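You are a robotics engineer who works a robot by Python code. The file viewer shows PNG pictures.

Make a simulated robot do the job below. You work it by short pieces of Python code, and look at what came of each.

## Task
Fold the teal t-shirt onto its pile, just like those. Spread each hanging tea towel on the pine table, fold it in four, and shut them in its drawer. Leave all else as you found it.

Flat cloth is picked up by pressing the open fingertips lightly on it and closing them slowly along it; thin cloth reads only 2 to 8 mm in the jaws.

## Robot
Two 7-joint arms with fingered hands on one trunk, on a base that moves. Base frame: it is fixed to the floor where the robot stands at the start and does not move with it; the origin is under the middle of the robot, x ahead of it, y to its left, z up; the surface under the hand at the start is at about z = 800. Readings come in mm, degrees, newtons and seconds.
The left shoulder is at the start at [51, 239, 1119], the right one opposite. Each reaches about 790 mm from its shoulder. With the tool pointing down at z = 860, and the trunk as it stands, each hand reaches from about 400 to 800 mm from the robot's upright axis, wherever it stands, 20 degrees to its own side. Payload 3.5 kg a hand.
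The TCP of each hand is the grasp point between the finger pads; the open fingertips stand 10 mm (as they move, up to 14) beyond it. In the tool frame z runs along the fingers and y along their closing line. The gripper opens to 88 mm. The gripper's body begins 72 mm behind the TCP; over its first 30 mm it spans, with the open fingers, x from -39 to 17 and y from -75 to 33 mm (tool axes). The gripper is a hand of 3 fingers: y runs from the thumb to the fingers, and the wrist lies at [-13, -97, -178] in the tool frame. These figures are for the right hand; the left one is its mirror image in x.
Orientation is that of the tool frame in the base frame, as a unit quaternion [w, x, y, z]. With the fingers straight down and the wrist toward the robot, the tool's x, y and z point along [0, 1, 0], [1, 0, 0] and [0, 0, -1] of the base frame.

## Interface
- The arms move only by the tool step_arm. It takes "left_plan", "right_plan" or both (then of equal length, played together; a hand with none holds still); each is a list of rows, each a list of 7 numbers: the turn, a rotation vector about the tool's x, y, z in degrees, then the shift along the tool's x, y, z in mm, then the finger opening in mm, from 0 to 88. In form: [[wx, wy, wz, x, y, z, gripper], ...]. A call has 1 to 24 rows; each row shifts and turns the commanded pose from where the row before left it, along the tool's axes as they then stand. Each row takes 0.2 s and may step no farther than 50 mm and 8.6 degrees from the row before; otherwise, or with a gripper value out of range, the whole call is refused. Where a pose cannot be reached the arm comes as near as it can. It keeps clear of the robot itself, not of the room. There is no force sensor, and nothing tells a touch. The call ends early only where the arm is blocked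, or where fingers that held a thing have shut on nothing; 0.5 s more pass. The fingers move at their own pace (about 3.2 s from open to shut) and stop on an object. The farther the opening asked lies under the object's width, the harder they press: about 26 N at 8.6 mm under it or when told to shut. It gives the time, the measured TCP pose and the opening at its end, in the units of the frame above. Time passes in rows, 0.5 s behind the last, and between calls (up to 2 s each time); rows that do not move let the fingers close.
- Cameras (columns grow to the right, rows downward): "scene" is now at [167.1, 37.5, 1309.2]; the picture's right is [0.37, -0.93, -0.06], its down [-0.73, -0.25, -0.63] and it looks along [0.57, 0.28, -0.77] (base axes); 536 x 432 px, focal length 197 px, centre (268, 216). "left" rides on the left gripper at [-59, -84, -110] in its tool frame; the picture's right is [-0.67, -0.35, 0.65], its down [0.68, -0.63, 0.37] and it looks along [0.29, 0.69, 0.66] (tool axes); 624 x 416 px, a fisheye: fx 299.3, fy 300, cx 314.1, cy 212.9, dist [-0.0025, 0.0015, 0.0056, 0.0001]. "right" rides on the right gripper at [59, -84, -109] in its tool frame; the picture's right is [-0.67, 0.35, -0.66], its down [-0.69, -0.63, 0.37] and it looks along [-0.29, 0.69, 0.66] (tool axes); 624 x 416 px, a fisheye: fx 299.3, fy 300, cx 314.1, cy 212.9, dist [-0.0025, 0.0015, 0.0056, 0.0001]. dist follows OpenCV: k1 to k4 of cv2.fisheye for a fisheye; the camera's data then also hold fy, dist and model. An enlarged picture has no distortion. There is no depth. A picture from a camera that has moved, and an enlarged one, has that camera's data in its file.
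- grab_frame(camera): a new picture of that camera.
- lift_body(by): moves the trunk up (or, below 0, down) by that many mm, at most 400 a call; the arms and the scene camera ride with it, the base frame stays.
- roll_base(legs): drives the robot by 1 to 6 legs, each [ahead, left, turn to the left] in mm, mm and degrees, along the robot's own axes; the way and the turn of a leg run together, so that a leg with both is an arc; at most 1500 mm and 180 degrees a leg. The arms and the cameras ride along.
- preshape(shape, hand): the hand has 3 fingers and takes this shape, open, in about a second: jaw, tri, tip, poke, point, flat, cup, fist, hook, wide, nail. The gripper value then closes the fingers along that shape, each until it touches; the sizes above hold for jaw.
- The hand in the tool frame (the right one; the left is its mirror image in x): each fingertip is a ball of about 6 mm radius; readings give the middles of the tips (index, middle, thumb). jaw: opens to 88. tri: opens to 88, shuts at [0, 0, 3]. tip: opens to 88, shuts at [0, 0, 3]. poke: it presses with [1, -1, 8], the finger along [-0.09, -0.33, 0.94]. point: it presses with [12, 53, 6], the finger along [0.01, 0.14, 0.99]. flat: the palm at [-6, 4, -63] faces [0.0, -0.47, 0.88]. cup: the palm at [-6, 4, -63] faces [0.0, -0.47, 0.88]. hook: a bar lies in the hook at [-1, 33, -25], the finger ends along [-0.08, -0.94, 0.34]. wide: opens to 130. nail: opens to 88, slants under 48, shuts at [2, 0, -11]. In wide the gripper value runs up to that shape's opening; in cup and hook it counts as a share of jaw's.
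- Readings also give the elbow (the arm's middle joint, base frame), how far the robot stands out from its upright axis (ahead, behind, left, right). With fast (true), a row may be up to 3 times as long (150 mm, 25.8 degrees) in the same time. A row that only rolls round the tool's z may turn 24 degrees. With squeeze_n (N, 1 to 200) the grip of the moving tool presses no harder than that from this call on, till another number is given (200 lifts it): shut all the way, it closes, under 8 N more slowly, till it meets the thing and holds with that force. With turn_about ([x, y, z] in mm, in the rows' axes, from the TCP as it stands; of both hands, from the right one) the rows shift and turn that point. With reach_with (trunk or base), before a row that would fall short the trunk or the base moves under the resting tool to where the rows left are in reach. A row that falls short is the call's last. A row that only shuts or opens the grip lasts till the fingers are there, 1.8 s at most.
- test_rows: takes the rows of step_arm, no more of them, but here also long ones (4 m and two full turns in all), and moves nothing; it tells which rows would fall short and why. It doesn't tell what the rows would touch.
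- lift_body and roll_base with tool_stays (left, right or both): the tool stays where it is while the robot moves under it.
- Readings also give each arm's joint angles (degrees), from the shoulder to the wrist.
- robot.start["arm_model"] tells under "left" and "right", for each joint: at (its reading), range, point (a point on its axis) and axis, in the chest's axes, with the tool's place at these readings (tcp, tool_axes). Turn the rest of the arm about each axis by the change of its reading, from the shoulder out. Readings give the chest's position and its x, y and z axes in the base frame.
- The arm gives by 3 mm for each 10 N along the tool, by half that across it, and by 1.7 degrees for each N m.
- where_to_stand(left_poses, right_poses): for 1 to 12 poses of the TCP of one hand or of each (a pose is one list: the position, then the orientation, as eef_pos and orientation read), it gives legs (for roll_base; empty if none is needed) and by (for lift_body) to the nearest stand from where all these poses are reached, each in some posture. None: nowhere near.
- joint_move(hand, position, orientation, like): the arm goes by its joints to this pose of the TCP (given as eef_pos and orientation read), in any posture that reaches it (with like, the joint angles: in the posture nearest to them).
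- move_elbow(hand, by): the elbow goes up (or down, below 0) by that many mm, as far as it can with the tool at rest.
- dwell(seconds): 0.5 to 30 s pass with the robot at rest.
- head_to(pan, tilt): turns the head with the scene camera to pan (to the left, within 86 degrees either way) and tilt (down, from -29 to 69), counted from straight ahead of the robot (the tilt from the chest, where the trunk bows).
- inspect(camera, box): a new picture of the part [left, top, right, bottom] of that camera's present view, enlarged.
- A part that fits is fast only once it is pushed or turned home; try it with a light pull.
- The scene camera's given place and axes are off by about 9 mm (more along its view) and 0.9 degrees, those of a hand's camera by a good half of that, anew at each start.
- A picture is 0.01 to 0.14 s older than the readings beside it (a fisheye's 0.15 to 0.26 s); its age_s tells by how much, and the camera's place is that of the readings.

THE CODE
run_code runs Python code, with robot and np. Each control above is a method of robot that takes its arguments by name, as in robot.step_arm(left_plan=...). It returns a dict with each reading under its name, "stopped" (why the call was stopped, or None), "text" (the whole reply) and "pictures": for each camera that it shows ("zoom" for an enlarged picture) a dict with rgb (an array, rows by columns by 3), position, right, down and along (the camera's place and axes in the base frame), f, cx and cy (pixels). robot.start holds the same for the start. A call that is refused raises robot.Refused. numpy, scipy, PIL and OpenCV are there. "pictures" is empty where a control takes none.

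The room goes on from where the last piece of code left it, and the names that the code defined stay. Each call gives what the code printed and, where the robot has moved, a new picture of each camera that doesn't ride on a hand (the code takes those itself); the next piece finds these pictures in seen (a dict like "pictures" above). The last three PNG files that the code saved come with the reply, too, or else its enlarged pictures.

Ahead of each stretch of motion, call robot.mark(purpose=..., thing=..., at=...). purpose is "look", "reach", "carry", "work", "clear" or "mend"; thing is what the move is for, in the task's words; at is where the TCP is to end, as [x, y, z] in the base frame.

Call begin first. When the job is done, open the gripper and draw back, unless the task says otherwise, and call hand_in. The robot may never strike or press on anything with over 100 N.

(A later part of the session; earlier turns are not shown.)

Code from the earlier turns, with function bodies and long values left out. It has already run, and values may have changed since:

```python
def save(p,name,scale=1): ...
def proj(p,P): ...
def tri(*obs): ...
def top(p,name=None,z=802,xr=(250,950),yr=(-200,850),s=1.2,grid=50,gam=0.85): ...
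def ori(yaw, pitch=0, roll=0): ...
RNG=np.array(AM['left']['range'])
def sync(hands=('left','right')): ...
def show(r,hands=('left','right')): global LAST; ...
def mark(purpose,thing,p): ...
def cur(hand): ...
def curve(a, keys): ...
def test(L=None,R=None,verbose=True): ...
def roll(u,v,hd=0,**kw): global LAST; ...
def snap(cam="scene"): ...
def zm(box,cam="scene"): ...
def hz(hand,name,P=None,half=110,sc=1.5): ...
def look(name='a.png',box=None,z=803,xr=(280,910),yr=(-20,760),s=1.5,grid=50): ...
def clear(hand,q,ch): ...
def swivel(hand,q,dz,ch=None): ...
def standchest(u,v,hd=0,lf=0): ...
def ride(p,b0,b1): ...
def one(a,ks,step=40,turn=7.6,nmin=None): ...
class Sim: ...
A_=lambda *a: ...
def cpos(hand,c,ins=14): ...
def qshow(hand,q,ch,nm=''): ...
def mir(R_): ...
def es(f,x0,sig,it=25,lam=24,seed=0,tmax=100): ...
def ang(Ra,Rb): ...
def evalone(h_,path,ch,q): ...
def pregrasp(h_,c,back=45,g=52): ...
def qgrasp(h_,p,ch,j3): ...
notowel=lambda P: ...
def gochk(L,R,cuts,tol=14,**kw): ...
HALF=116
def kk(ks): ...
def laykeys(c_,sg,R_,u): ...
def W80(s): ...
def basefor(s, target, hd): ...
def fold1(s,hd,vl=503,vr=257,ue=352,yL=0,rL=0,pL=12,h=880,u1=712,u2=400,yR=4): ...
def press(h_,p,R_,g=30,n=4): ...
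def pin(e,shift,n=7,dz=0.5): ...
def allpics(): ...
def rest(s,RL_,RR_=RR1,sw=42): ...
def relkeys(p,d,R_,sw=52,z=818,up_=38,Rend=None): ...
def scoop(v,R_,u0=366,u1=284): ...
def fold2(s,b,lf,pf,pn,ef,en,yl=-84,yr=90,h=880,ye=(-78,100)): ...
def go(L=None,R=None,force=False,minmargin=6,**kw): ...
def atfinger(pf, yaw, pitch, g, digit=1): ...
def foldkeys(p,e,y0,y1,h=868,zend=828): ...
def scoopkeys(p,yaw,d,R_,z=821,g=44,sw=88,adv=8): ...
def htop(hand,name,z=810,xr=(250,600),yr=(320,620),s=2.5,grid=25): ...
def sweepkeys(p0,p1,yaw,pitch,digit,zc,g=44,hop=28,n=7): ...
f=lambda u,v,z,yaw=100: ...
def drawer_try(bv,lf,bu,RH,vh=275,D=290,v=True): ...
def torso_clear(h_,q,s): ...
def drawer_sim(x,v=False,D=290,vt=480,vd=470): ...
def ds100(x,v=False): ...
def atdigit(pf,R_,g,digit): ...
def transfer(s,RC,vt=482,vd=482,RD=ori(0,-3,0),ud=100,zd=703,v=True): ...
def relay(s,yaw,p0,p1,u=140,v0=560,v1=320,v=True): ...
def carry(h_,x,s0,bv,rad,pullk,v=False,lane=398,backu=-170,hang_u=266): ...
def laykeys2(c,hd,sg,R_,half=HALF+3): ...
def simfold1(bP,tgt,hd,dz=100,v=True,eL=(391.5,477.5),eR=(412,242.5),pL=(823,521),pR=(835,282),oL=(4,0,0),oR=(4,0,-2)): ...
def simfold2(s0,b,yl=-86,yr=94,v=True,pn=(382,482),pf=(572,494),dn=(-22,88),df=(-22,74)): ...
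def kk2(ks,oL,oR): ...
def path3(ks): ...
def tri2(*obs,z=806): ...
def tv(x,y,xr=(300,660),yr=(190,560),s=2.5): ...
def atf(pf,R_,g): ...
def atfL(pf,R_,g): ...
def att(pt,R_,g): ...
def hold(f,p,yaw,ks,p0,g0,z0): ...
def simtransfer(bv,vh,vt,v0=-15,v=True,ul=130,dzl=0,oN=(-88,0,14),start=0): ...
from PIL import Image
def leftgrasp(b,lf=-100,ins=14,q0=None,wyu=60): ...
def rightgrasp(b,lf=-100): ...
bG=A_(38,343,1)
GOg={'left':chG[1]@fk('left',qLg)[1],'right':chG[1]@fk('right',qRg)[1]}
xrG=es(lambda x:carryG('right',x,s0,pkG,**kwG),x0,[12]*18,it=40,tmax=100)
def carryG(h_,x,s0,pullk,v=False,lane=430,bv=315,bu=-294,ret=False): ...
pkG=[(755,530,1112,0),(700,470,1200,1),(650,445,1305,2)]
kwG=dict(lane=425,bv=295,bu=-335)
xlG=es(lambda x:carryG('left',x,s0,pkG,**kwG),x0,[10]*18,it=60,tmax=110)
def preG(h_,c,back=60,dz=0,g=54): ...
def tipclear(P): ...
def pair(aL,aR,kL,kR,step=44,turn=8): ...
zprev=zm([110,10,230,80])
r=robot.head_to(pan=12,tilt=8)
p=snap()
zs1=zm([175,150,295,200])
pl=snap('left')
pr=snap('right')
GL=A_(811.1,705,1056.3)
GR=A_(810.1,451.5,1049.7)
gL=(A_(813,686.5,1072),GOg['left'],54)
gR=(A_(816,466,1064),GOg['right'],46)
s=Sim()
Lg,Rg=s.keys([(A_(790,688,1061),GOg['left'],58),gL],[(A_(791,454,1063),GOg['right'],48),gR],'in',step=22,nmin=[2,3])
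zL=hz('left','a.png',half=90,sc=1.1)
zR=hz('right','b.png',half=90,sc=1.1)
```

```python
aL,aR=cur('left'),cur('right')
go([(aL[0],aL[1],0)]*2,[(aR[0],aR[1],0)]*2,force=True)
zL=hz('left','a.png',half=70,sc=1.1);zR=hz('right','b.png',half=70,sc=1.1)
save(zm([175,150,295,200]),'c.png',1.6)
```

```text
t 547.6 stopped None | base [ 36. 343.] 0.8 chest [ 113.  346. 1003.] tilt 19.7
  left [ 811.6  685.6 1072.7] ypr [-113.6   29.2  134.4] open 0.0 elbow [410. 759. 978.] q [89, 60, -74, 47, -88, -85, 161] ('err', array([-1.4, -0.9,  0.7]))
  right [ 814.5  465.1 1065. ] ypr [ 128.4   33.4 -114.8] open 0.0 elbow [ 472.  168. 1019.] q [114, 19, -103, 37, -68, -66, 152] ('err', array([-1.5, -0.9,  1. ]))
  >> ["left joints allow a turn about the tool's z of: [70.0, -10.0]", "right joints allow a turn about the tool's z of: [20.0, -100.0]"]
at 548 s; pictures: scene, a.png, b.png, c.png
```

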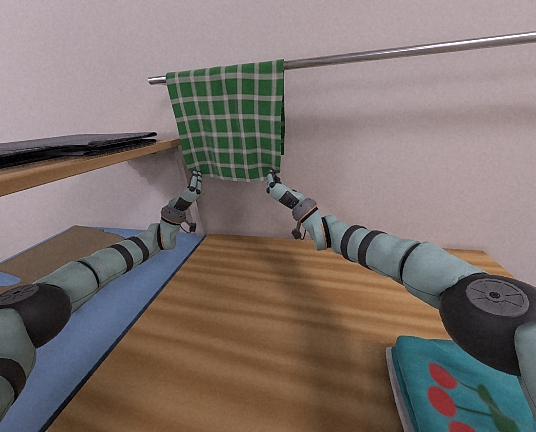

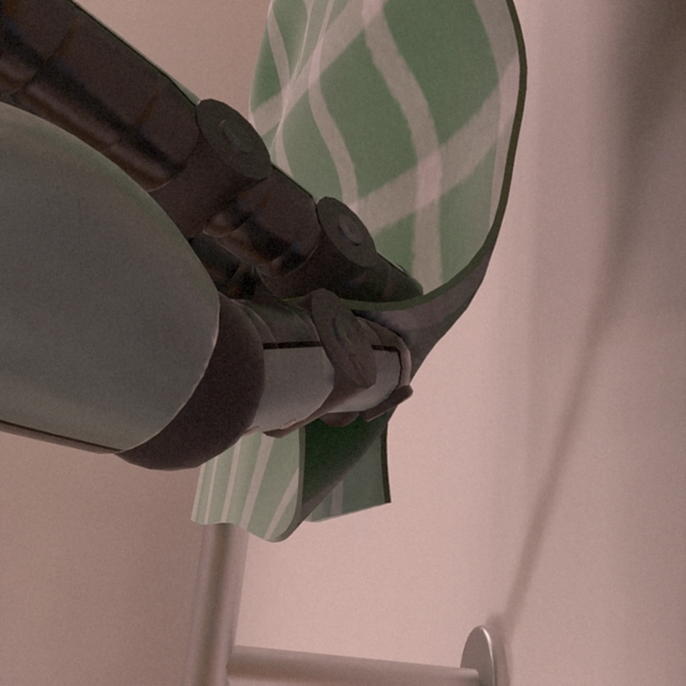

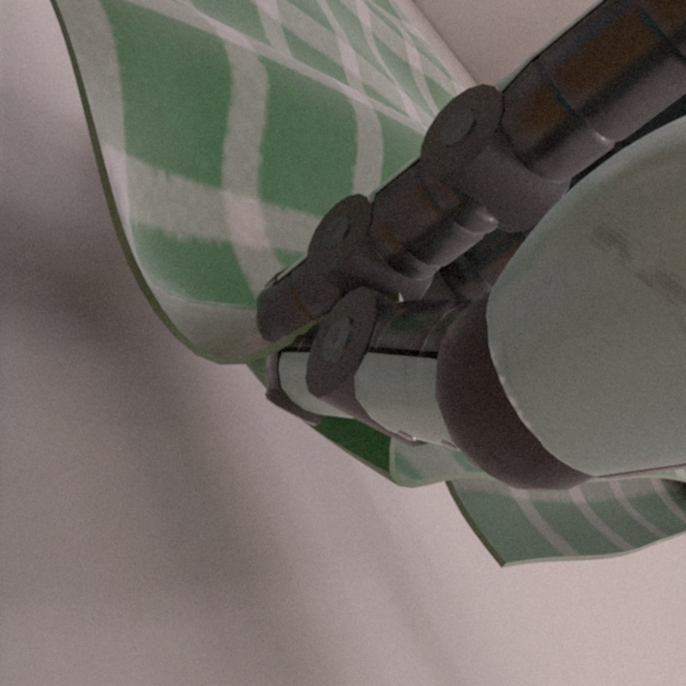

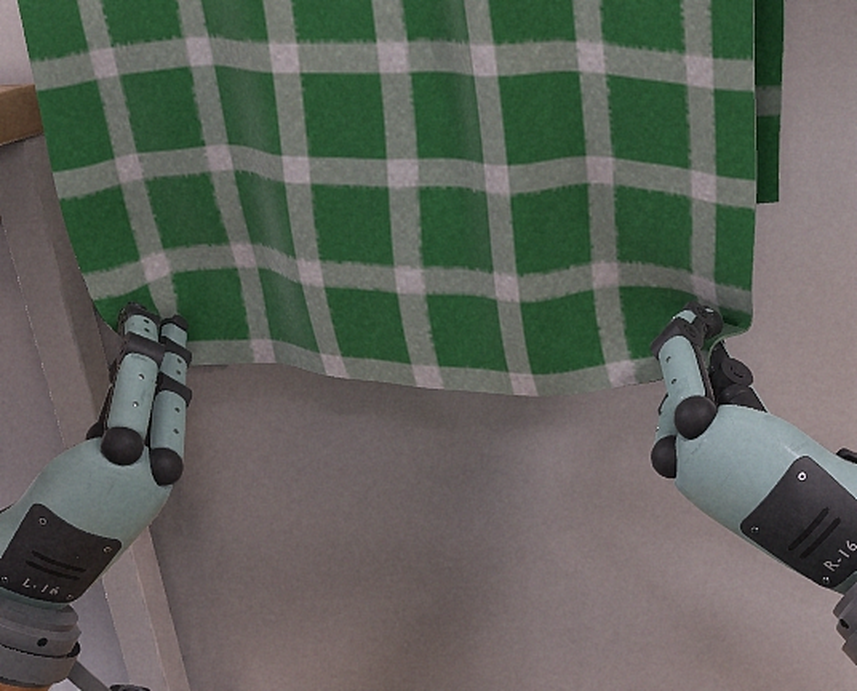

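```python
s0=Sim(v=False)
print(carryG('left',xlG,s0,pkG,**kwG),carryG('right',xrG,s0,pkG,**kwG))
xlG=es(lambda x:carryG('left',x,s0,pkG,**kwG),xlG,[5]*18,it=30,tmax=60);print(carryG('left',xlG,s0,pkG,True,**kwG));print(xlG.reshape(-1,3).round())
xrG=es(lambda x:carryG('right',x,s0,pkG,**kwG),xrG,[4]*18,it=15,tmax=30);print(carryG('right',xrG,s0,pkG,True,**kwG));print(xrG.reshape(-1,3).round())
OL=[mir(ori(*a)) for a in xlG.reshape(-1,3)];OR=[ori(*a) for a in xrG.reshape(-1,3)]
s=Sim();Lp,Rp=s.keys(*kk(pkG),'pull');print(W80(s),test(Lp,Rp))
for i in range(0,len(Lp),2): qshow('left',s.e['Q']['left'][i],s.ch(),str(i))
```

```text
109.85312814916247 23.50500674393523
es 29 90.4
pull l [106, 42, -9, 103, 44, -119, 71] p [650, 561, 1305] ypr [19. 60. -8.] z [ 0.86  0.16 -0.49] y [0.47 0.16 0.87] el [456, 664, 1053] (61, 'upper', 'shelf')
     [64. 65. 84. 31. 85. 45. 15.] {'table': 53, 'shelf': 58, 'blue': 56} j6 88.0
   roll (67, 'upper', 'shelf')
down l [80, 33, -16, 69, 71, -128, 55] p [370, 541, 850] ypr [ -3. -13.  14.] z [-0.21  0.25 -0.95] y [ 0.97 -0.06 -0.23] el [77, 609, 911] (26, 'upper', 'white')
     [ 82.  56. 131.  17.  82.  25. 100.] {'post2': 40, 'white': 26, 'flour': 59} j6 124.0
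   roll (42, 'upper', 'white')
lay l [101, 26, -24, 19, 54, -88, 25] p [802, 541, 820] ypr [ -3. -13.  14.] z [-0.21  0.25 -0.95] y [ 0.97 -0.06 -0.23] el [459, 533, 997] (82, 'palm', 'wall')
     [ 69.  49. 123.  17. 110.  76. 147.] {'table': 60} j6 88.0
90.38958301437629
[[-47. 144.  14.]
 [-33. 125.  -3.]
 [-19.  60.   8.]
 [ -1.  52.   3.]
 [ 15.   3. -20.]
 [  3. -13. -14.]]
es 14 23.0
pull r [126, 56, -53, 101, 51, -75, 94] p [650, 329, 1305] ypr [ 8. 65. 14.] z [ 0.84  0.36 -0.4 ] y [0.41 0.06 0.91] el [424, -1, 1149] (134, 'upper', 'hump')
     [ 44.  48.  55.  40. 113.  89.  37.] {'hump': 67} j6 60.0
   roll (161, 'upper', 'hump')
down r [105, 32, -70, 71, 80, -81, 93] p [370, 309, 850] ypr [-1.  2.  8.] z [ 0.03  0.14 -0.99] y [ 1.   -0.01  0.03] el [104, 36, 1010] (70, 'palm', 'pile')
     [51. 55. 76. 22. 84. 72. 55.] {'pile': 70} j6 80.0
   roll (59, 'upper', 'hump')
lay r [107, 15, -67, 30, 80, -65, 64] p [802, 309, 820] ypr [-1.  2.  8.] z [ 0.03  0.14 -0.99] y [ 1.   -0.01  0.03] el [453, 125, 995] (44, 'upper', 'hump')
     [ 63.  38.  80.  28.  84.  99. 108.] {'pile': 56, 'hump': 42} j6 65.0
23.016982460631734
[[ 34.  75. -22.]
 [ 10.  67.  12.]
 [  8.  65.  14.]
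 [ 10.  61.  14.]
 [  4.  46.  11.]
 [ -1.   2.   8.]]
pull[22]: err 0.0 margin 7 dq 11 clear (48, 'table') aa 89 | l [106, 42, -10, 103, 45, -119, 72] el [455, 667, 1055] | r [127, 56, -54, 101, 51, -75, 95] el [423, -2, 1151]
left rows 22 max step 35.5 max turn 6.9
right rows 22 max step 34.9 max turn 7.4
every row is in reach
{'table': 48, 'shelf': 55, 'blue': 51, 'bluetop': 57} True
0 l [87, 56, -72, 40, -86, -90, 165] p [809, 686, 1073] ypr [-116.   30.  138.] z [0.77 0.05 0.64] y [-0.37 -0.78  0.51] el [420, 741, 968] (57, 'wrist', 'bluetop')
2 l [86, 54, -67, 42, -83, -95, 164] p [798, 679, 1078] ypr [-120.   33.  146.] z [0.71 0.1  0.69] y [-0.42 -0.73  0.54] el [422, 735, 958] (50, 'wrist', 'table')
4 l [84, 53, -63, 46, -80, -98, 161] p [783, 668, 1089] ypr [-125.   34.  153.] z [0.66 0.16 0.74] y [-0.47 -0.68  0.56] el [421, 734, 952] (49, 'wrist', 'table')
6 l [83, 53, -60, 52, -77, -101, 157] p [765, 654, 1104] ypr [-130.   35.  162.] z [0.6  0.21 0.77] y [-0.53 -0.62  0.58] el [421, 734, 948] (54, 'wrist', 'table')
8 l [82, 54, -56, 67, -71, -99, 145] p [742, 633, 1128] ypr [-135.   41.  169.] z [0.59 0.32 0.74] y [-0.54 -0.53  0.65] el [415, 743, 948] (75, 'wrist', 'table')
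10 l [83, 55, -51, 85, -59, -94, 125] p [711, 597, 1179] ypr [-142.   51.  178.] z [0.64 0.44 0.63] y [-0.5  -0.39  0.77] el [416, 744, 958] (91, 'upper', 'bluetop')
12 l [85, 55, -46, 98, -45, -91, 110] p [692, 581, 1215] ypr [-148.   62. -178.] z [0.73 0.49 0.47] y [-0.4  -0.25  0.88] el [419, 743, 968] (99, 'upper', 'bluetop')
14 l [87, 56, -39, 108, -24, -88, 95] p [678, 574, 1243] ypr [-150.   75.  178.] z [0.85 0.46 0.26] y [-0.23 -0.13  0.96] el [419, 745, 983] (87, 'upper', 'shelf')
16 l [91, 54, -30, 113, -1, -92, 83] p [665, 568, 1268] ypr [-142.   87.  166.] z [0.91 0.4  0.04] y [-0.03 -0.03  1.  ] el [428, 734, 1000] (72, 'upper', 'shelf')
18 l [97, 50, -22, 112, 20, -101, 75] p [656, 563, 1288] ypr [21. 80. -2.] z [ 0.93  0.32 -0.18] y [0.17 0.06 0.98] el [440, 711, 1020] (59, 'upper', 'shelf')
20 l [103, 45, -14, 107, 37, -113, 72] p [651, 561, 1302] ypr [20. 67. -6.] z [ 0.89  0.21 -0.39] y [0.37 0.14 0.92] el [451, 682, 1043] (55, 'upper', 'shelf')
at 548 s; pictures: scene
```

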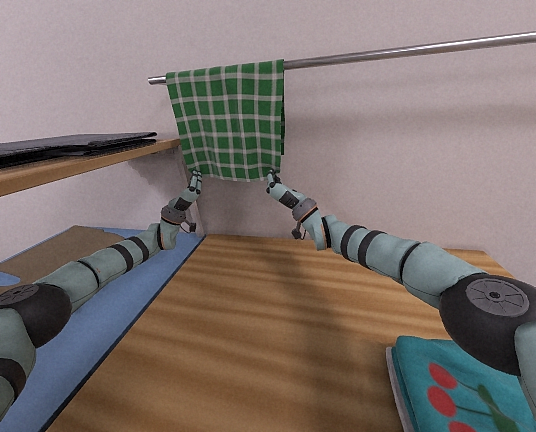

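```python
mark('carry','green tea towel',Rp[-1][0])
gochk(Lp,Rp,[13],tol=8,minmargin=4)
p=snap();save(p,'a.png',2)
```

```text
row 13 dev {'left': [1, 0, 0, 1, 1, 0, -1], 'right': [2, 2, -2, 1, 1, 0, 2]}
t 554.4 stopped None | base [ 36. 343.] 0.8 chest [ 113.  345. 1003.] tilt 19.7
  left [ 648.4  559.8 1305.5] ypr [18.8 60.3 -7.2] open 0.0 elbow [ 453.  665. 1059.] q [108, 42, -10, 103, 46, -120, 72] ('err', array([-1.6, -1.2,  0.5]))
  right [ 648.1  328.  1305.6] ypr [ 6.9 65.3 14.9] open 0.0 elbow [ 411.   -4. 1158.] q [130, 58, -56, 101, 52, -74, 96] ('err', array([-1.9, -1. ,  0.6]))
  >> ["left joints allow a turn about the tool's z of: [160.0, -80.0]", "right joints allow a turn about the tool's z of: [80.0, -40.0]"]
row 22 dev {'left': [1, 1, -1, 0, 1, -1, 1], 'right': [2, 1, -2, 0, 1, 0, 2]}
at 554 s; pictures: scene, a.png
```

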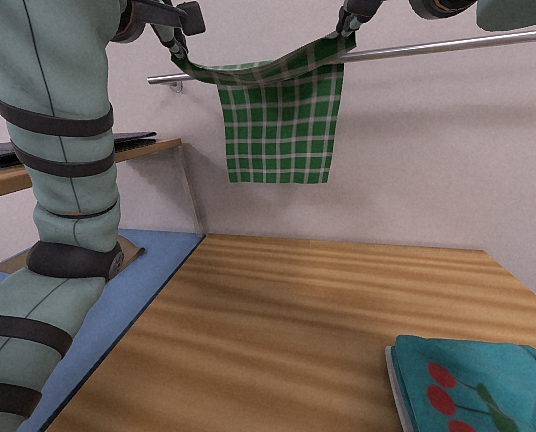

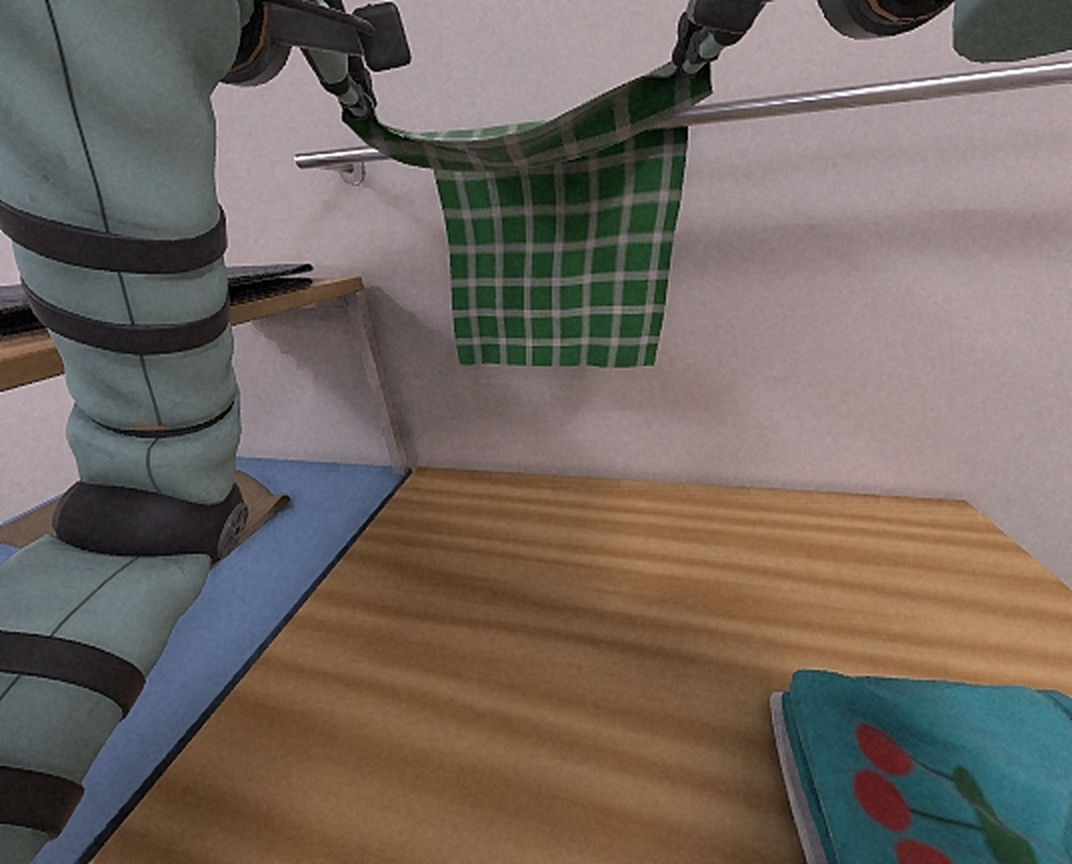

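```python
s=Sim();s.body((-350,302,0),nm='back',n=12);print(s.p['left'][0].round(),s.p['right'][0].round())
mark('carry','green tea towel',s.p['right'][0])
r=roll(-350,302,0)
r=robot.head_to(pan=0,tilt=25);LAST=r
p=snap();save(p,'a.png',2)
```

```text
back: err 0.0 margin 41 dq 0 clear (58, 'upper', 'shelf') aa 999 | l [106, 43, -10, 103, 45, -119, 72] el [73, 622, 1056] | r [129, 58, -57, 101, 51, -73, 96] el [27, -51, 1158]
[ 267.  512. 1305.] [ 264.  280. 1305.]
t 557.3 stopped None | base [-352.  305.] -0.4 chest [-277.  304. 1003.] tilt 19.6
  left [ 261.   508.8 1306.9] ypr [17.9 60.4 -7.4] open 0.0 elbow [  70.  618. 1059.] q [108, 42, -10, 103, 46, -121, 72] ('err', array([0., 0., 0.]))
  right [ 256.5  276.7 1306.7] ypr [ 6.2 65.5 14.7] open 0.0 elbow [  16.  -51. 1158.] q [130, 58, -56, 102, 52, -74, 96] ('err', array([0., 0., 0.]))
at 559 s; pictures: scene, a.png
```

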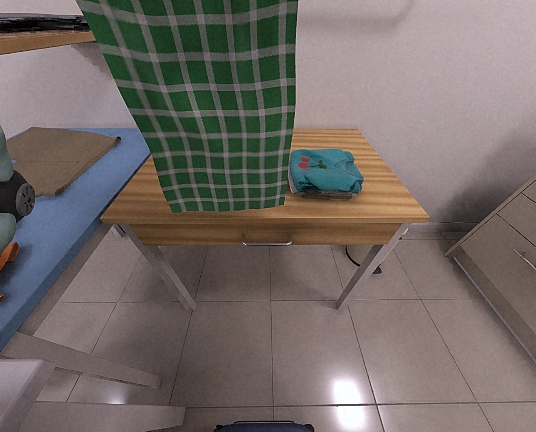

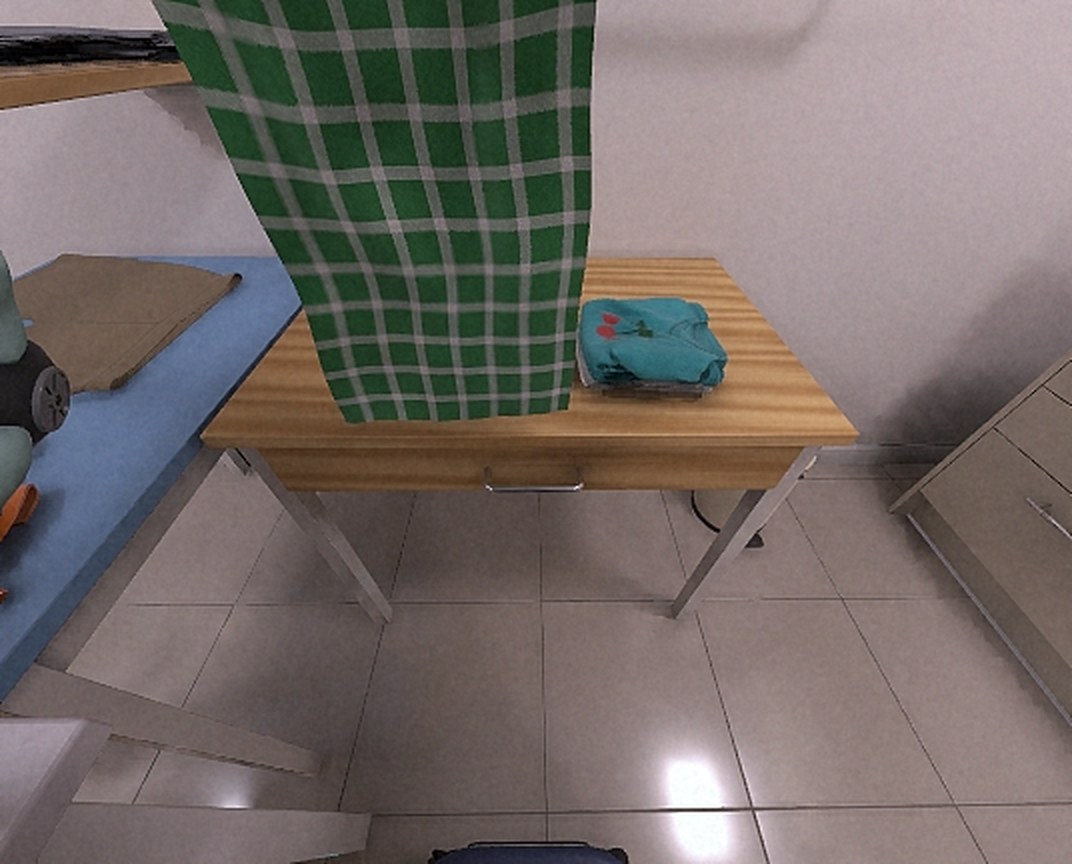

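```python
LANE=428;BV=305
def downG(h_,x,s0,v=False,el=0,ret=False):
    sg=1 if h_=='left' else -1;O=[(mir(ori(*a)) if h_=='left' else ori(*a)) for a in np.reshape(x,(-1,3))]
    s=Sim(s0);pen=0
    need=lambda kk:{'shelf':50,'post2':40,'blue':35,'pile':30,'hump':30,'white':30,'flour':45}.get(kk,30)
    def k(ks,nm,j3max=None):
        nonlocal pen
        P=one(s.p[h_],[(A_(u,c_+sg*HALF,z),O[i],0) for u,c_,z,i in ks],step=55,turn=11);e=evalone(h_,P,s.ch(),s.q[h_]);s.q.update(e['q']);s.p[h_]=P[-1]
        Q=np.array(e['Q'][h_]);M=np.minimum(Q-RNG[:,0],RNG[:,1]-Q)[1:].min(0)
        pen+=10*e['err']+2*np.maximum(0,A_(15,15,15,14,20,24,12)-M).sum()+sum(max(0,need(kk)-x_) for kk,x_ in e['W'].items())+max(0,35-np.abs(Q[:,5]).min())
        pen+=max(0,max(35-(HALF+sg*(R_@[-59*sg,-84,-112])[1]) for p,R_,g in P))
        if j3max is not None: pen+=0.3*max(0,Q[-1,2]-j3max)
        if v: qshow(h_,s.q[h_],s.ch(),nm);print('    ',M.round(),{k:round(x) for k,x in e['W'].items() if x<70},'j6',np.abs(Q[:,5]).min().round())
    def mv(b):
        nonlocal pen
        b0=s.b.copy();s.b=np.array(b,float);s.p[h_]=ride(s.p[h_],b0,s.b)
        w=min(clear(h_,s.q[h_],standchest(*(b0*(1-t)+s.b*t),s.lf)) for t in (.15,.4,.7,1));pen+=max(0,need(w[2])-w[0])
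        if v: print('   roll',w)
    k([(236,LANE-6,1165,0),(305,LANE,1000,1),(s0.b[0]+705,LANE,860,2)],'down',-30)
    if el and h_=='left':
        s.q[h_]=swivel(h_,s.q[h_],el,s.ch())
        if v: qshow(h_,s.q[h_],s.ch(),'elbow')
    mv((20,BV,0));k([(760,LANE,821,3),(802,LANE,820,3)],'lay')
    Os=[s0.p[h_][1]]+O;rot=sum(ang(a,b) for a,b in zip(Os,Os[1:]));Re=ori(0,1,4)
    return s if ret else pen+0.15*rot+0.8*ang(O[3],mir(Re) if h_=='left' else Re)
s0=Sim(v=False)
xl2=es(lambda x:downG('left',x,s0,el=0),np.r_[xlG[9:],xlG[15:]],[7]*12,it=40,tmax=50);print(downG('left',xl2,s0,True,0));print(xl2.reshape(-1,3).round())
xr2=es(lambda x:downG('right',x,s0),np.r_[xrG[9:],xrG[15:]],[5]*12,it=25,tmax=35);print(downG('right',xr2,s0,True));print(xr2.reshape(-1,3).round())
```

```text
es 39 37.3
down l [87, 31, -14, 58, 77, -133, 42] p [353, 544, 860] ypr [-16. -23.  14.] z [-0.29  0.34 -0.89] y [ 0.89 -0.25 -0.39] el [74, 595, 938] (41, 'upper', 'white')
     [ 79.  54. 133.  20.  78.  22.  98.] {'post2': 40, 'white': 28, 'flour': 54} j6 128.0
   roll (54, 'upper', 'white')
lay l [88, 30, -15, 43, 57, -93, 38] p [802, 544, 820] ypr [ 0. -6.  2.] z [-0.1   0.03 -0.99] y [ 1.   0.  -0.1] el [446, 591, 940] (74, 'upper', 'table')
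     [ 82.  53. 132.  41.  96.  48. 122.] {'table': 30} j6 93.0
37.251462881401146
[[ -1.  49.  -6.]
 [ 24.   4. -23.]
 [ 16. -23. -14.]
 [ -0.  -6.  -2.]]
es 24 11.7
down r [108, 36, -77, 79, 71, -77, 98] p [353, 312, 860] ypr [ 2. 11.  5.] z [ 0.18  0.09 -0.98] y [0.98 0.04 0.19] el [83, 30, 1026] (92, 'palm', 'pile')
     [48. 59. 70. 24. 93. 74. 55.] {} j6 77.0
   roll (68, 'palm', 'pile')
lay r [109, 14, -73, 28, 83, -65, 63] p [802, 312, 820] ypr [-0.  2.  4.] z [ 0.03  0.07 -1.  ] y [ 1.   -0.    0.03] el [451, 142, 1002] (51, 'upper', 'hump')
     [ 61.  37.  74.  26.  81.  99. 109.] {'pile': 65, 'hump': 51} j6 65.0
11.744871704625455
[[ 7. 58. 14.]
 [ 6. 39. 15.]
 [ 2. 11.  5.]
 [-0.  2.  4.]]
at 559 s; pictures: none, as the robot has not moved
```

```python
OL=[mir(ori(*a)) for a in xl2.reshape(-1,3)];OR=[ori(*a) for a in xr2.reshape(-1,3)]
s=Sim();Ld,Rd=s.keys(*kk([(236,LANE-6,1165,0),(305,LANE,1000,1),(353,LANE,860,2)]),'down');print(W80(s))
mark('work','green tea towel: spread on the pine table',Rd[-1][0])
gochk(Ld,Rd,[9],tol=8)
p=snap();save(p,'a.png',2)
```

```text
down[16]: err 0.0 margin 20 dq 11 clear (28, 'white') aa 78 | l [87, 31, -15, 58, 77, -133, 42] el [74, 595, 939] | r [107, 35, -77, 79, 71, -77, 97] el [83, 30, 1024]
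{'post2': 38, 'white': 28, 'flour': 53}
row 9 dev {'left': [0, 1, -1, 0, 1, 0, 1], 'right': [-1, 0, 1, 1, 0, -1, -1]}
t 563.5 stopped None | base [-352.  305.] -0.4 chest [-275.  304. 1002.] tilt 19.8
  left [355.  545.5 858.3] ypr [-16.1 -22.6  14.4] open 0.0 elbow [ 73. 598. 937.] q [88, 32, -15, 59, 78, -134, 43] ('err', array([ 2. ,  1.5, -1.7]))
  right [354.9 312.5 858.1] ypr [ 2.7 10.7  4.7] open 0.0 elbow [  81.   29. 1020.] q [107, 36, -75, 80, 71, -79, 97] ('err', array([ 1.9,  0.5, -1.9]))
  >> ["left joints allow a turn about the tool's z of: [30.0, -80.0]", "right joints allow a turn about the tool's z of: [70.0, -100.0]"]
row 16 dev {'left': [0, 1, -1, 1, 1, 0, 1], 'right': [-1, 0, 1, 1, 0, -1, 0]}
at 564 s; pictures: scene, a.png
```

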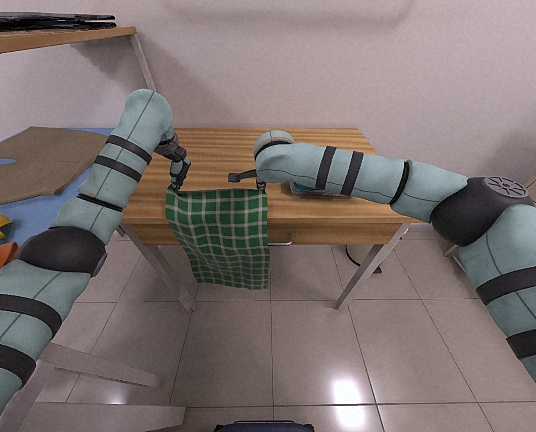

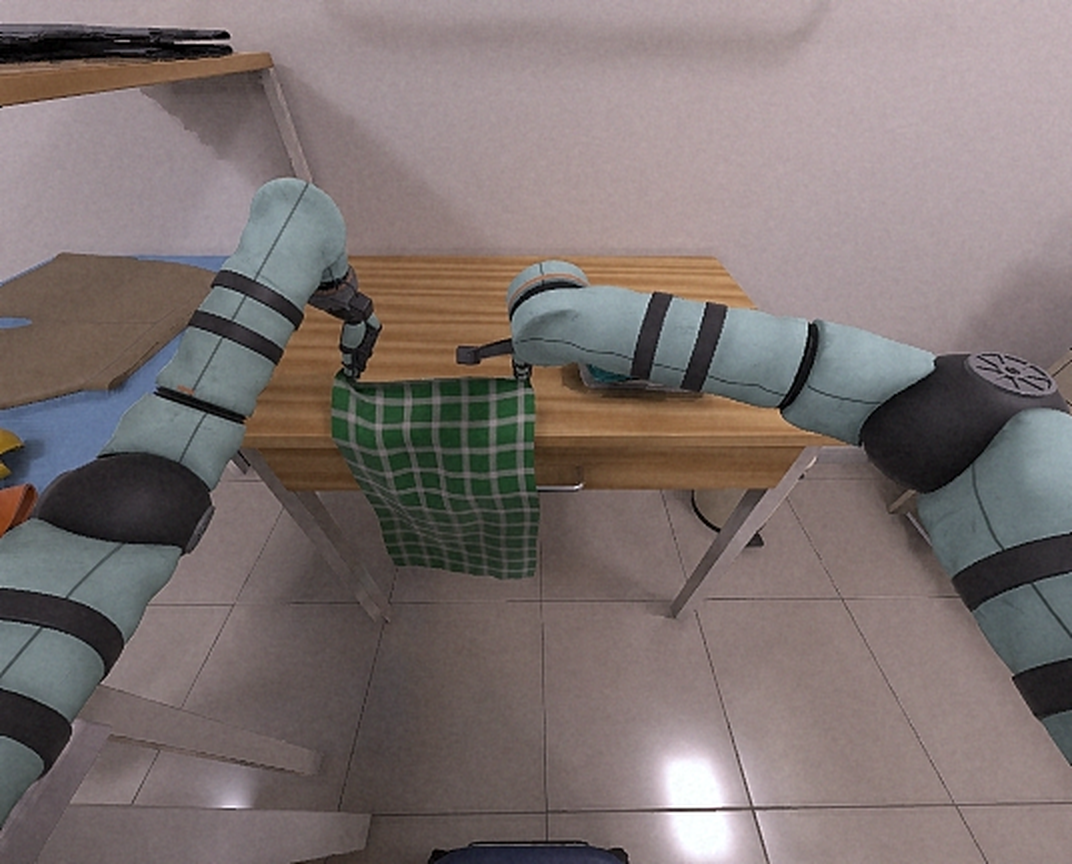

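```python
s=Sim();s.body((20,305,0),nm='fwd',n=12)
mark('work','green tea towel: spread on the pine table',s.p['right'][0])
r=roll(20,305,0)
p=snap();save(p,'a.png',2);q=look('b.png',xr=(250,900),yr=(180,680),s=1.6)
```

```text
fwd: err 0.0 margin 32 dq 0 clear (47, 'upper', 'white') aa 999 | l [87, 32, -15, 58, 77, -132, 42] el [445, 600, 940] | r [107, 35, -75, 79, 70, -78, 97] el [458, 33, 1021]
t 566.7 stopped None | base [ 27. 309.] 0.2 chest [ 101.  306. 1002.] tilt 19.8
  left [728.3 554.4 857.8] ypr [-15.5 -22.7  14.3] open 0.0 elbow [445. 605. 937.] q [88, 32, -15, 59, 78, -134, 43] ('err', array([0., 0., 0.]))
  right [730.6 321.4 857.5] ypr [ 3.2 10.6  4.8] open 0.0 elbow [ 459.   35. 1020.] q [107, 36, -75, 80, 71, -79, 97] ('err', array([0., 0., 0.]))
at 567 s; pictures: scene, a.png, b.png
```

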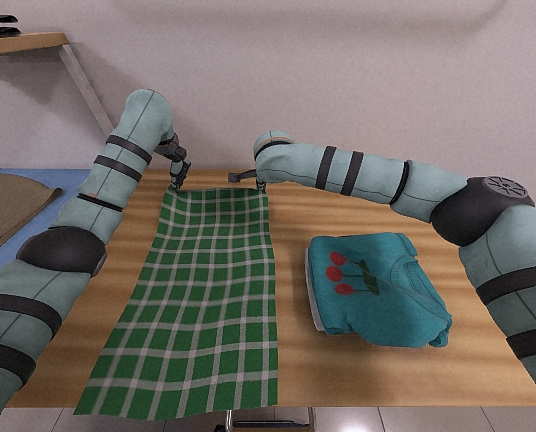

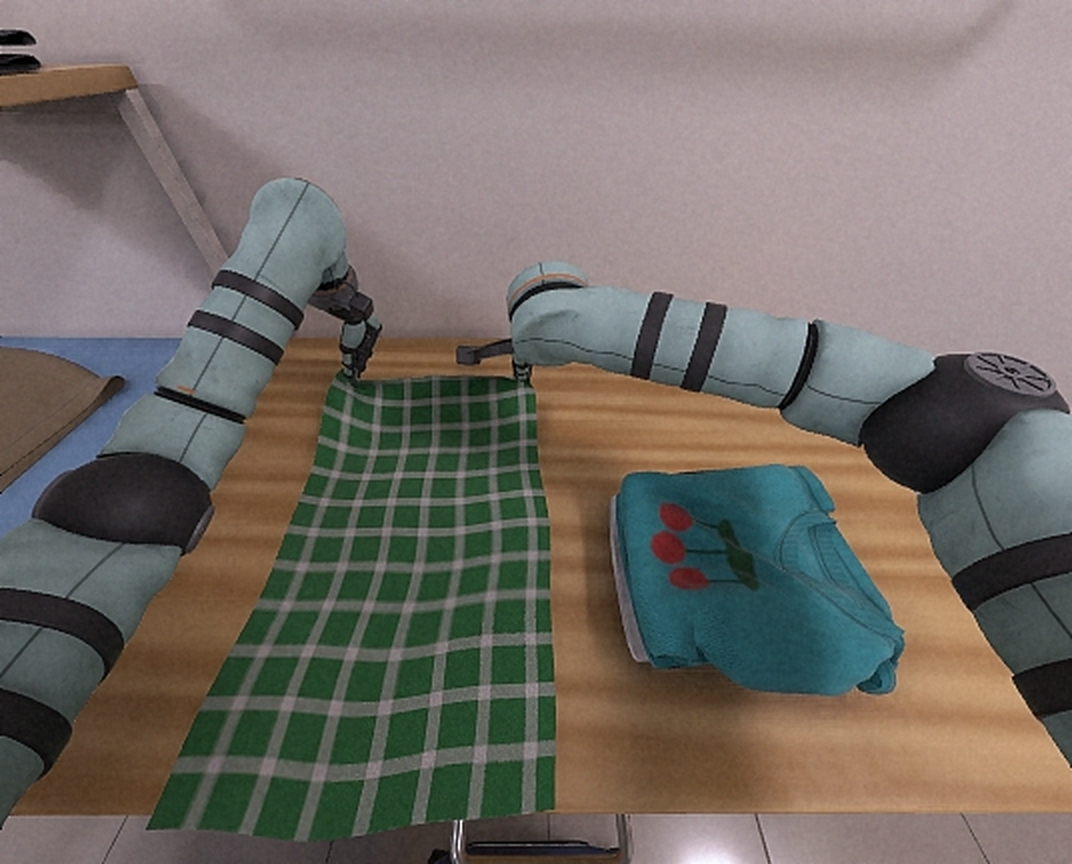

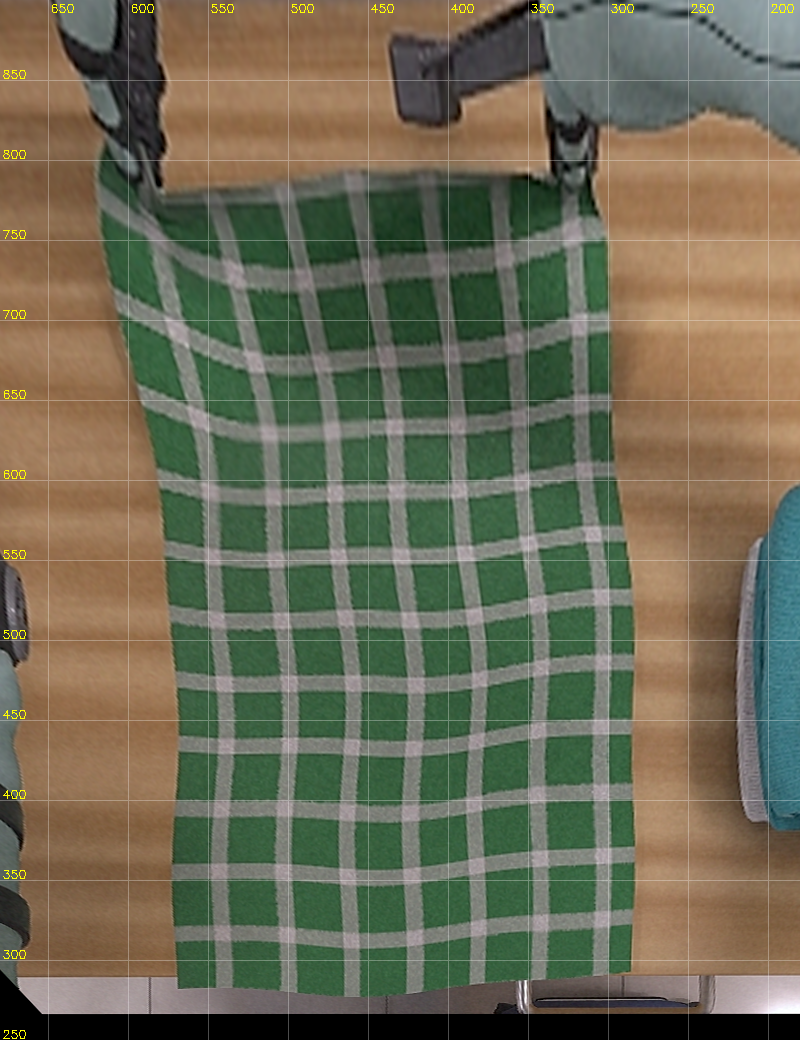

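```python
oL_=ori(2,-5,2);oR_=ori(1,2,4)
kl=[(4,A_(766,553,821),oL_,0),(2,A_(771,553,820),oL_,16),(2,A_(779,554,820),oL_,24)]
kr=[(4,A_(759,312,821),oR_,0),(2,A_(764,312,820),oR_,16),(2,A_(772,311,820),oR_,24)]
Ll=curve(cur('left'),kl);Rl=curve(cur('right'),kr)
s=Sim();s.arms(Ll,Rl,'lay');print(W80(s))
mark('work','green tea towel: spread on the pine table',Rl[-1][0])
go(Ll,Rl)
q=look('a.png',xr=(250,900),yr=(180,680),s=1.6)
zL=hz('left','b.png',half=80,sc=1.1);zR=hz('right','c.png',half=80,sc=1.1)
```

```text
lay[8]: err 0.0 margin 40 dq 10 clear (30, 'table') aa 80 | l [80, 33, -14, 60, 60, -102, 49] el [436, 623, 906] | r [105, 27, -74, 56, 79, -73, 80] el [468, 80, 1002]
{'table': 30, 'hump': 51}
t 569.3 stopped None | base [ 27. 309.] 0.2 chest [ 100.  307. 1002.] tilt 19.8
  left [777.9 554.  820.7] ypr [ 1.8 -4.8  1.9] open 22.6 elbow [431. 622. 906.] q [81, 33, -14, 61, 61, -103, 49] ('err', array([-1.1,  0. ,  0.7]))
  right [770.7 311.1 820.8] ypr [1.2 2.1 4.2] open 24.0 elbow [ 462.   77. 1001.] q [106, 28, -73, 57, 79, -74, 80] ('err', array([-1.3,  0.1,  0.8]))
  >> ["left joints allow a turn about the tool's z of: [50.0, -60.0]", "right joints allow a turn about the tool's z of: [40.0, -60.0]"]
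at 569 s; pictures: scene, a.png, b.png, c.png
```

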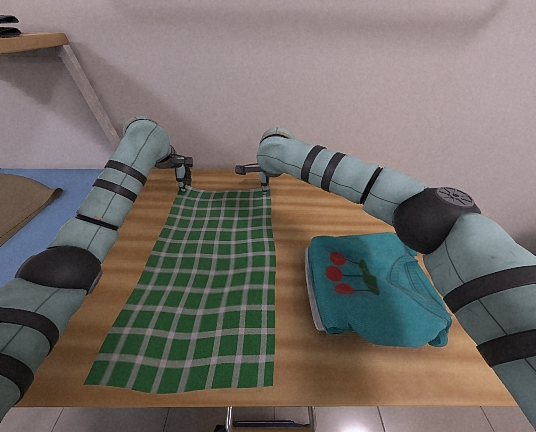

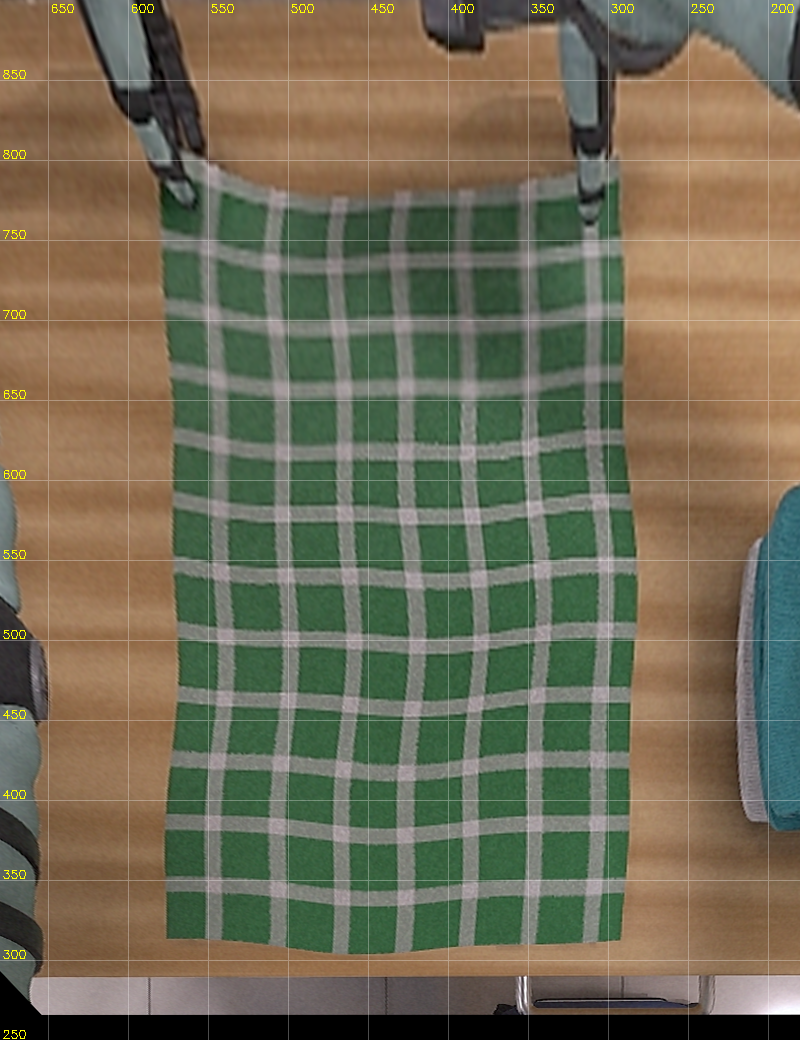

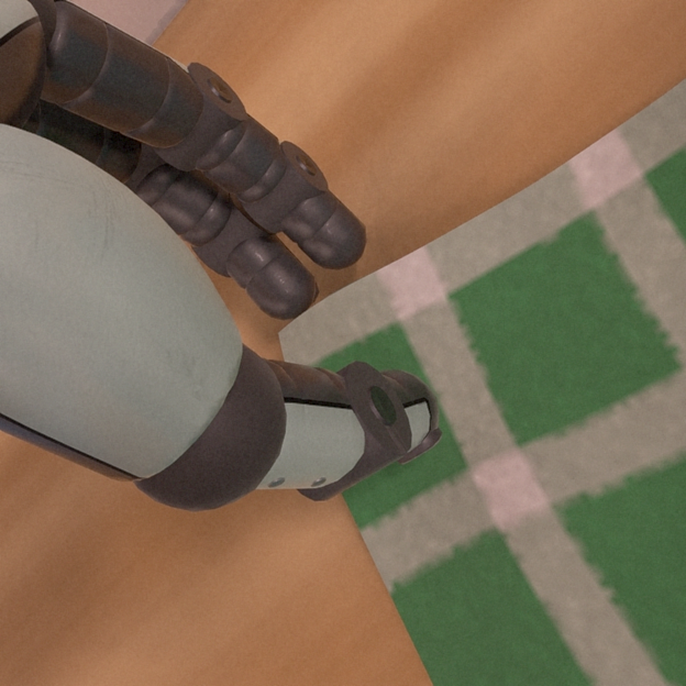

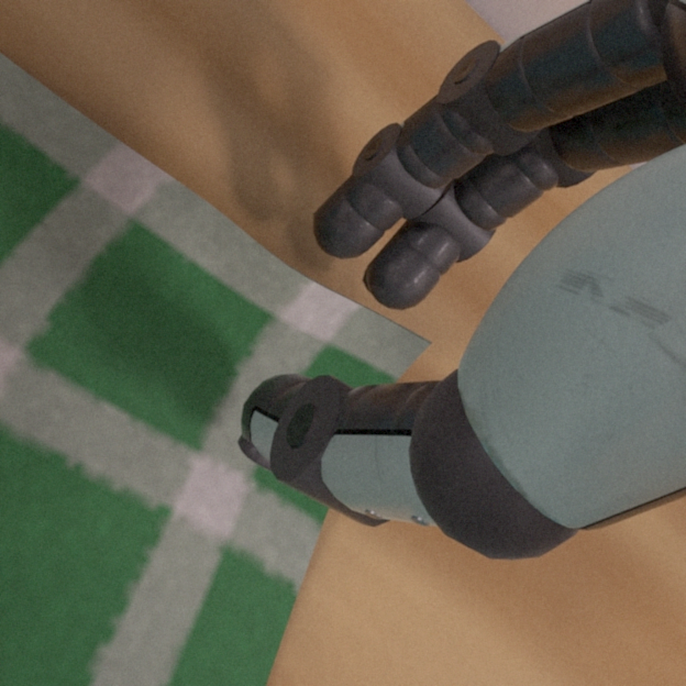

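```python
Lr=curve(cur('left'),[(2,A_(790,555,824),ori(1,-3,1),28),(3,A_(790,556,850),ori(0,0.5,0),34)]);Rr_=curve(cur('right'),[(2,A_(777,311,828),ori(1,2,3),28),(3,A_(776,311,850),ori(1,0.5,0),34)])
s=Sim();s.arms(Lr,Rr_,'rise')
for dz in (60,80,100): qshow('left',swivel('left',s.q['left'],dz,s.ch()),s.ch(),str(dz))
mark('clear','green tea towel, spread on the pine table',Rr_[-1][0])
go(Lr,Rr_,quiet=True)
mark('reach','green tea towel: far corners',(776,311,809))
r=robot.move_elbow(hand='left',by=85);LAST=r;sync();show(r)
q=look('a.png',xr=(250,900),yr=(180,680),s=1.6)
pl=htop('left','b.png',z=803,xr=(700,860),yr=(470,640),s=4.5,grid=20);pr=htop('right','c.png',z=803,xr=(700,860),yr=(230,400),s=4.5,grid=20)
```

```text
rise[5]: err 0.0 margin 47 dq 4 clear (44, 'table') aa 81 | l [80, 35, -13, 63, 61, -98, 46] el [436, 632, 912] | r [109, 24, -73, 49, 83, -79, 76] el [467, 102, 1019]
60 l [89, 50, -46, 63, 80, -82, 53] p [790, 556, 850] ypr [0. 1. 0.] z [ 0.01  0.   -1.  ] y [1.   0.   0.01] el [431, 678, 973] (107, 'upper', 'table')
80 l [93, 53, -57, 64, 84, -77, 54] p [790, 556, 850] ypr [0. 1. 0.] z [ 0.01  0.   -1.  ] y [1.   0.   0.01] el [430, 683, 994] (95, 'upper', 'shelf')
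100 l [98, 55, -67, 64, 89, -71, 54] p [790, 556, 850] ypr [0. 1. 0.] z [ 0.01  0.   -1.  ] y [1.   0.   0.01] el [429, 686, 1014] (76, 'upper', 'shelf')
t 572.1 stopped None | base [ 27. 309.] 0.2 chest [ 100.  307. 1002.] tilt 19.8
  left [788.9 556.9 850.8] ypr [0.1 0.7 0.1] open 31.9 elbow [423. 683. 998.] q [95, 54, -58, 64, 86, -77, 54] ('err', array([0., 0., 0.]))
  right [774.7 311.9 851.1] ypr [0.9 0.4 0.2] open 33.6 elbow [ 461.  100. 1019.] q [110, 24, -72, 49, 84, -80, 76] ('err', array([0., 0., 0.]))
at 572 s; pictures: scene, a.png, b.png, c.png
```

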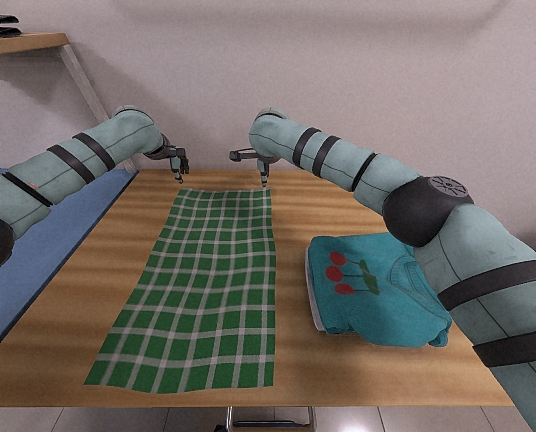

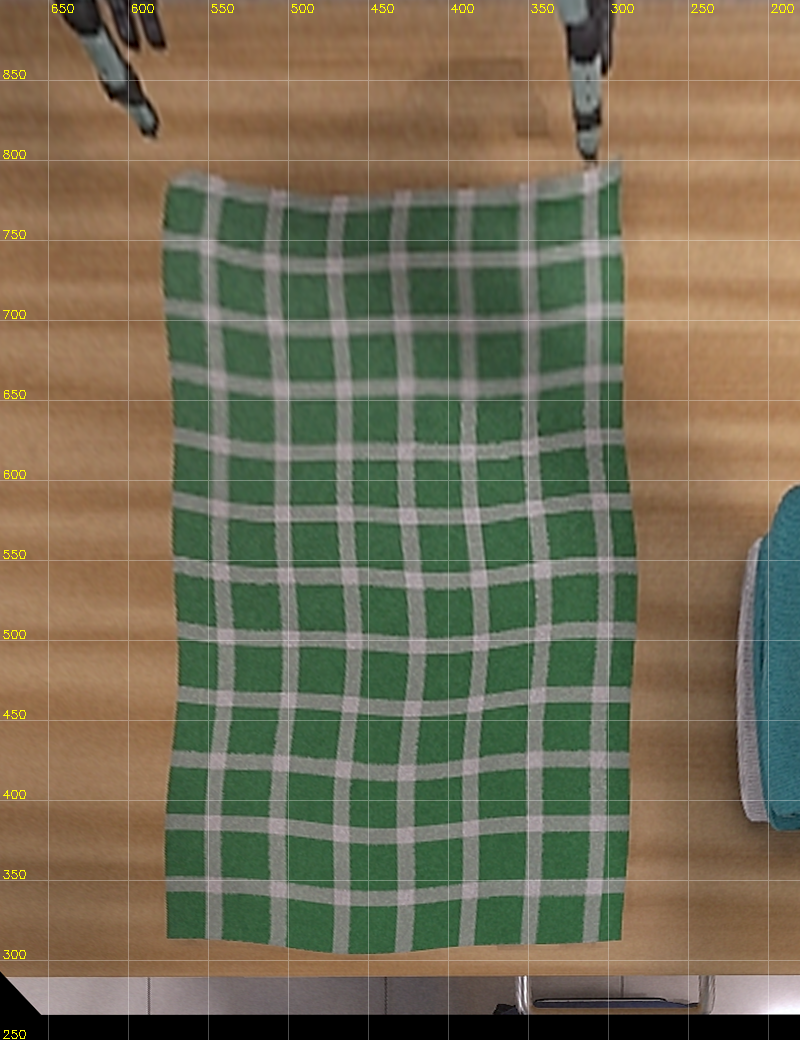

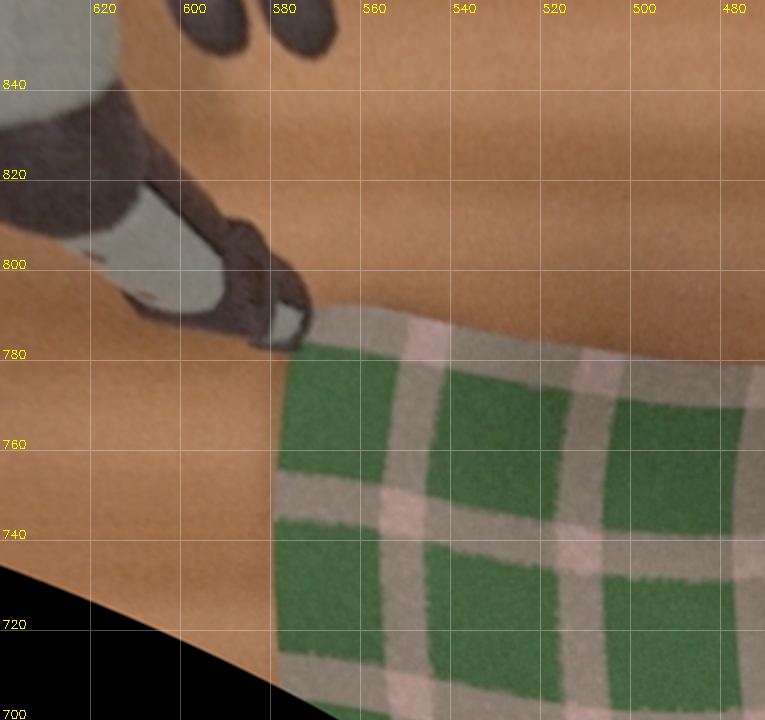

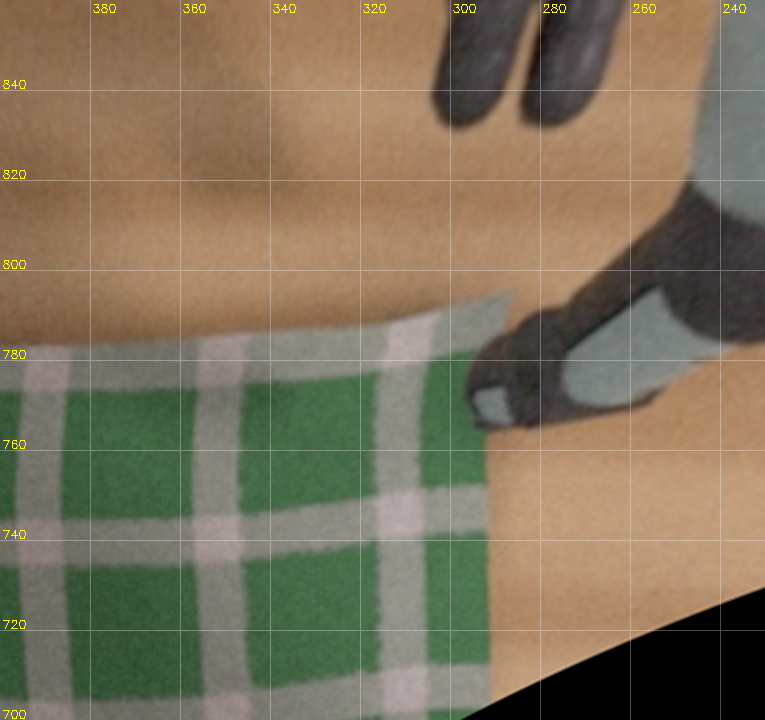

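```python
zsl=zm([168,180,208,206]);zsr=zm([245,180,285,206])
imL=top(zsl,None,z=803,xr=(700,820),yr=(490,600),s=4.5,grid=20);imR=top(zsr,None,z=803,xr=(700,820),yr=(270,380),s=4.5,grid=20)
imL2=top(pl,None,z=803,xr=(700,820),yr=(490,600),s=4.5,grid=20,gam=.7);imR2=top(pr,None,z=803,xr=(700,820),yr=(270,380),s=4.5,grid=20,gam=.7)
Image.fromarray(np.vstack([np.hstack([imL,imR]),np.hstack([imL2,imR2])])).save('a.png')
# each hand camera also sees the other corner from the side
for h_,P_,nm in (('left',A_(785,305,806),'b.png'),('right',A_(785,560,806),'c.png')):
    pp=snap(h_);uv=proj(pp,P_);print(uv)
    if 0<uv[0]<624 and 0<uv[1]<416:
        z_=zm([max(0,uv[0]-50),max(0,uv[1]-35),min(624,uv[0]+50),min(416,uv[1]+35)],h_);save(z_,nm,1.3)
```

```text
[609.93980506  21.54599408]
[27.47560507 19.68380863]
at 572 s; pictures: a.png, b.png, c.png
```

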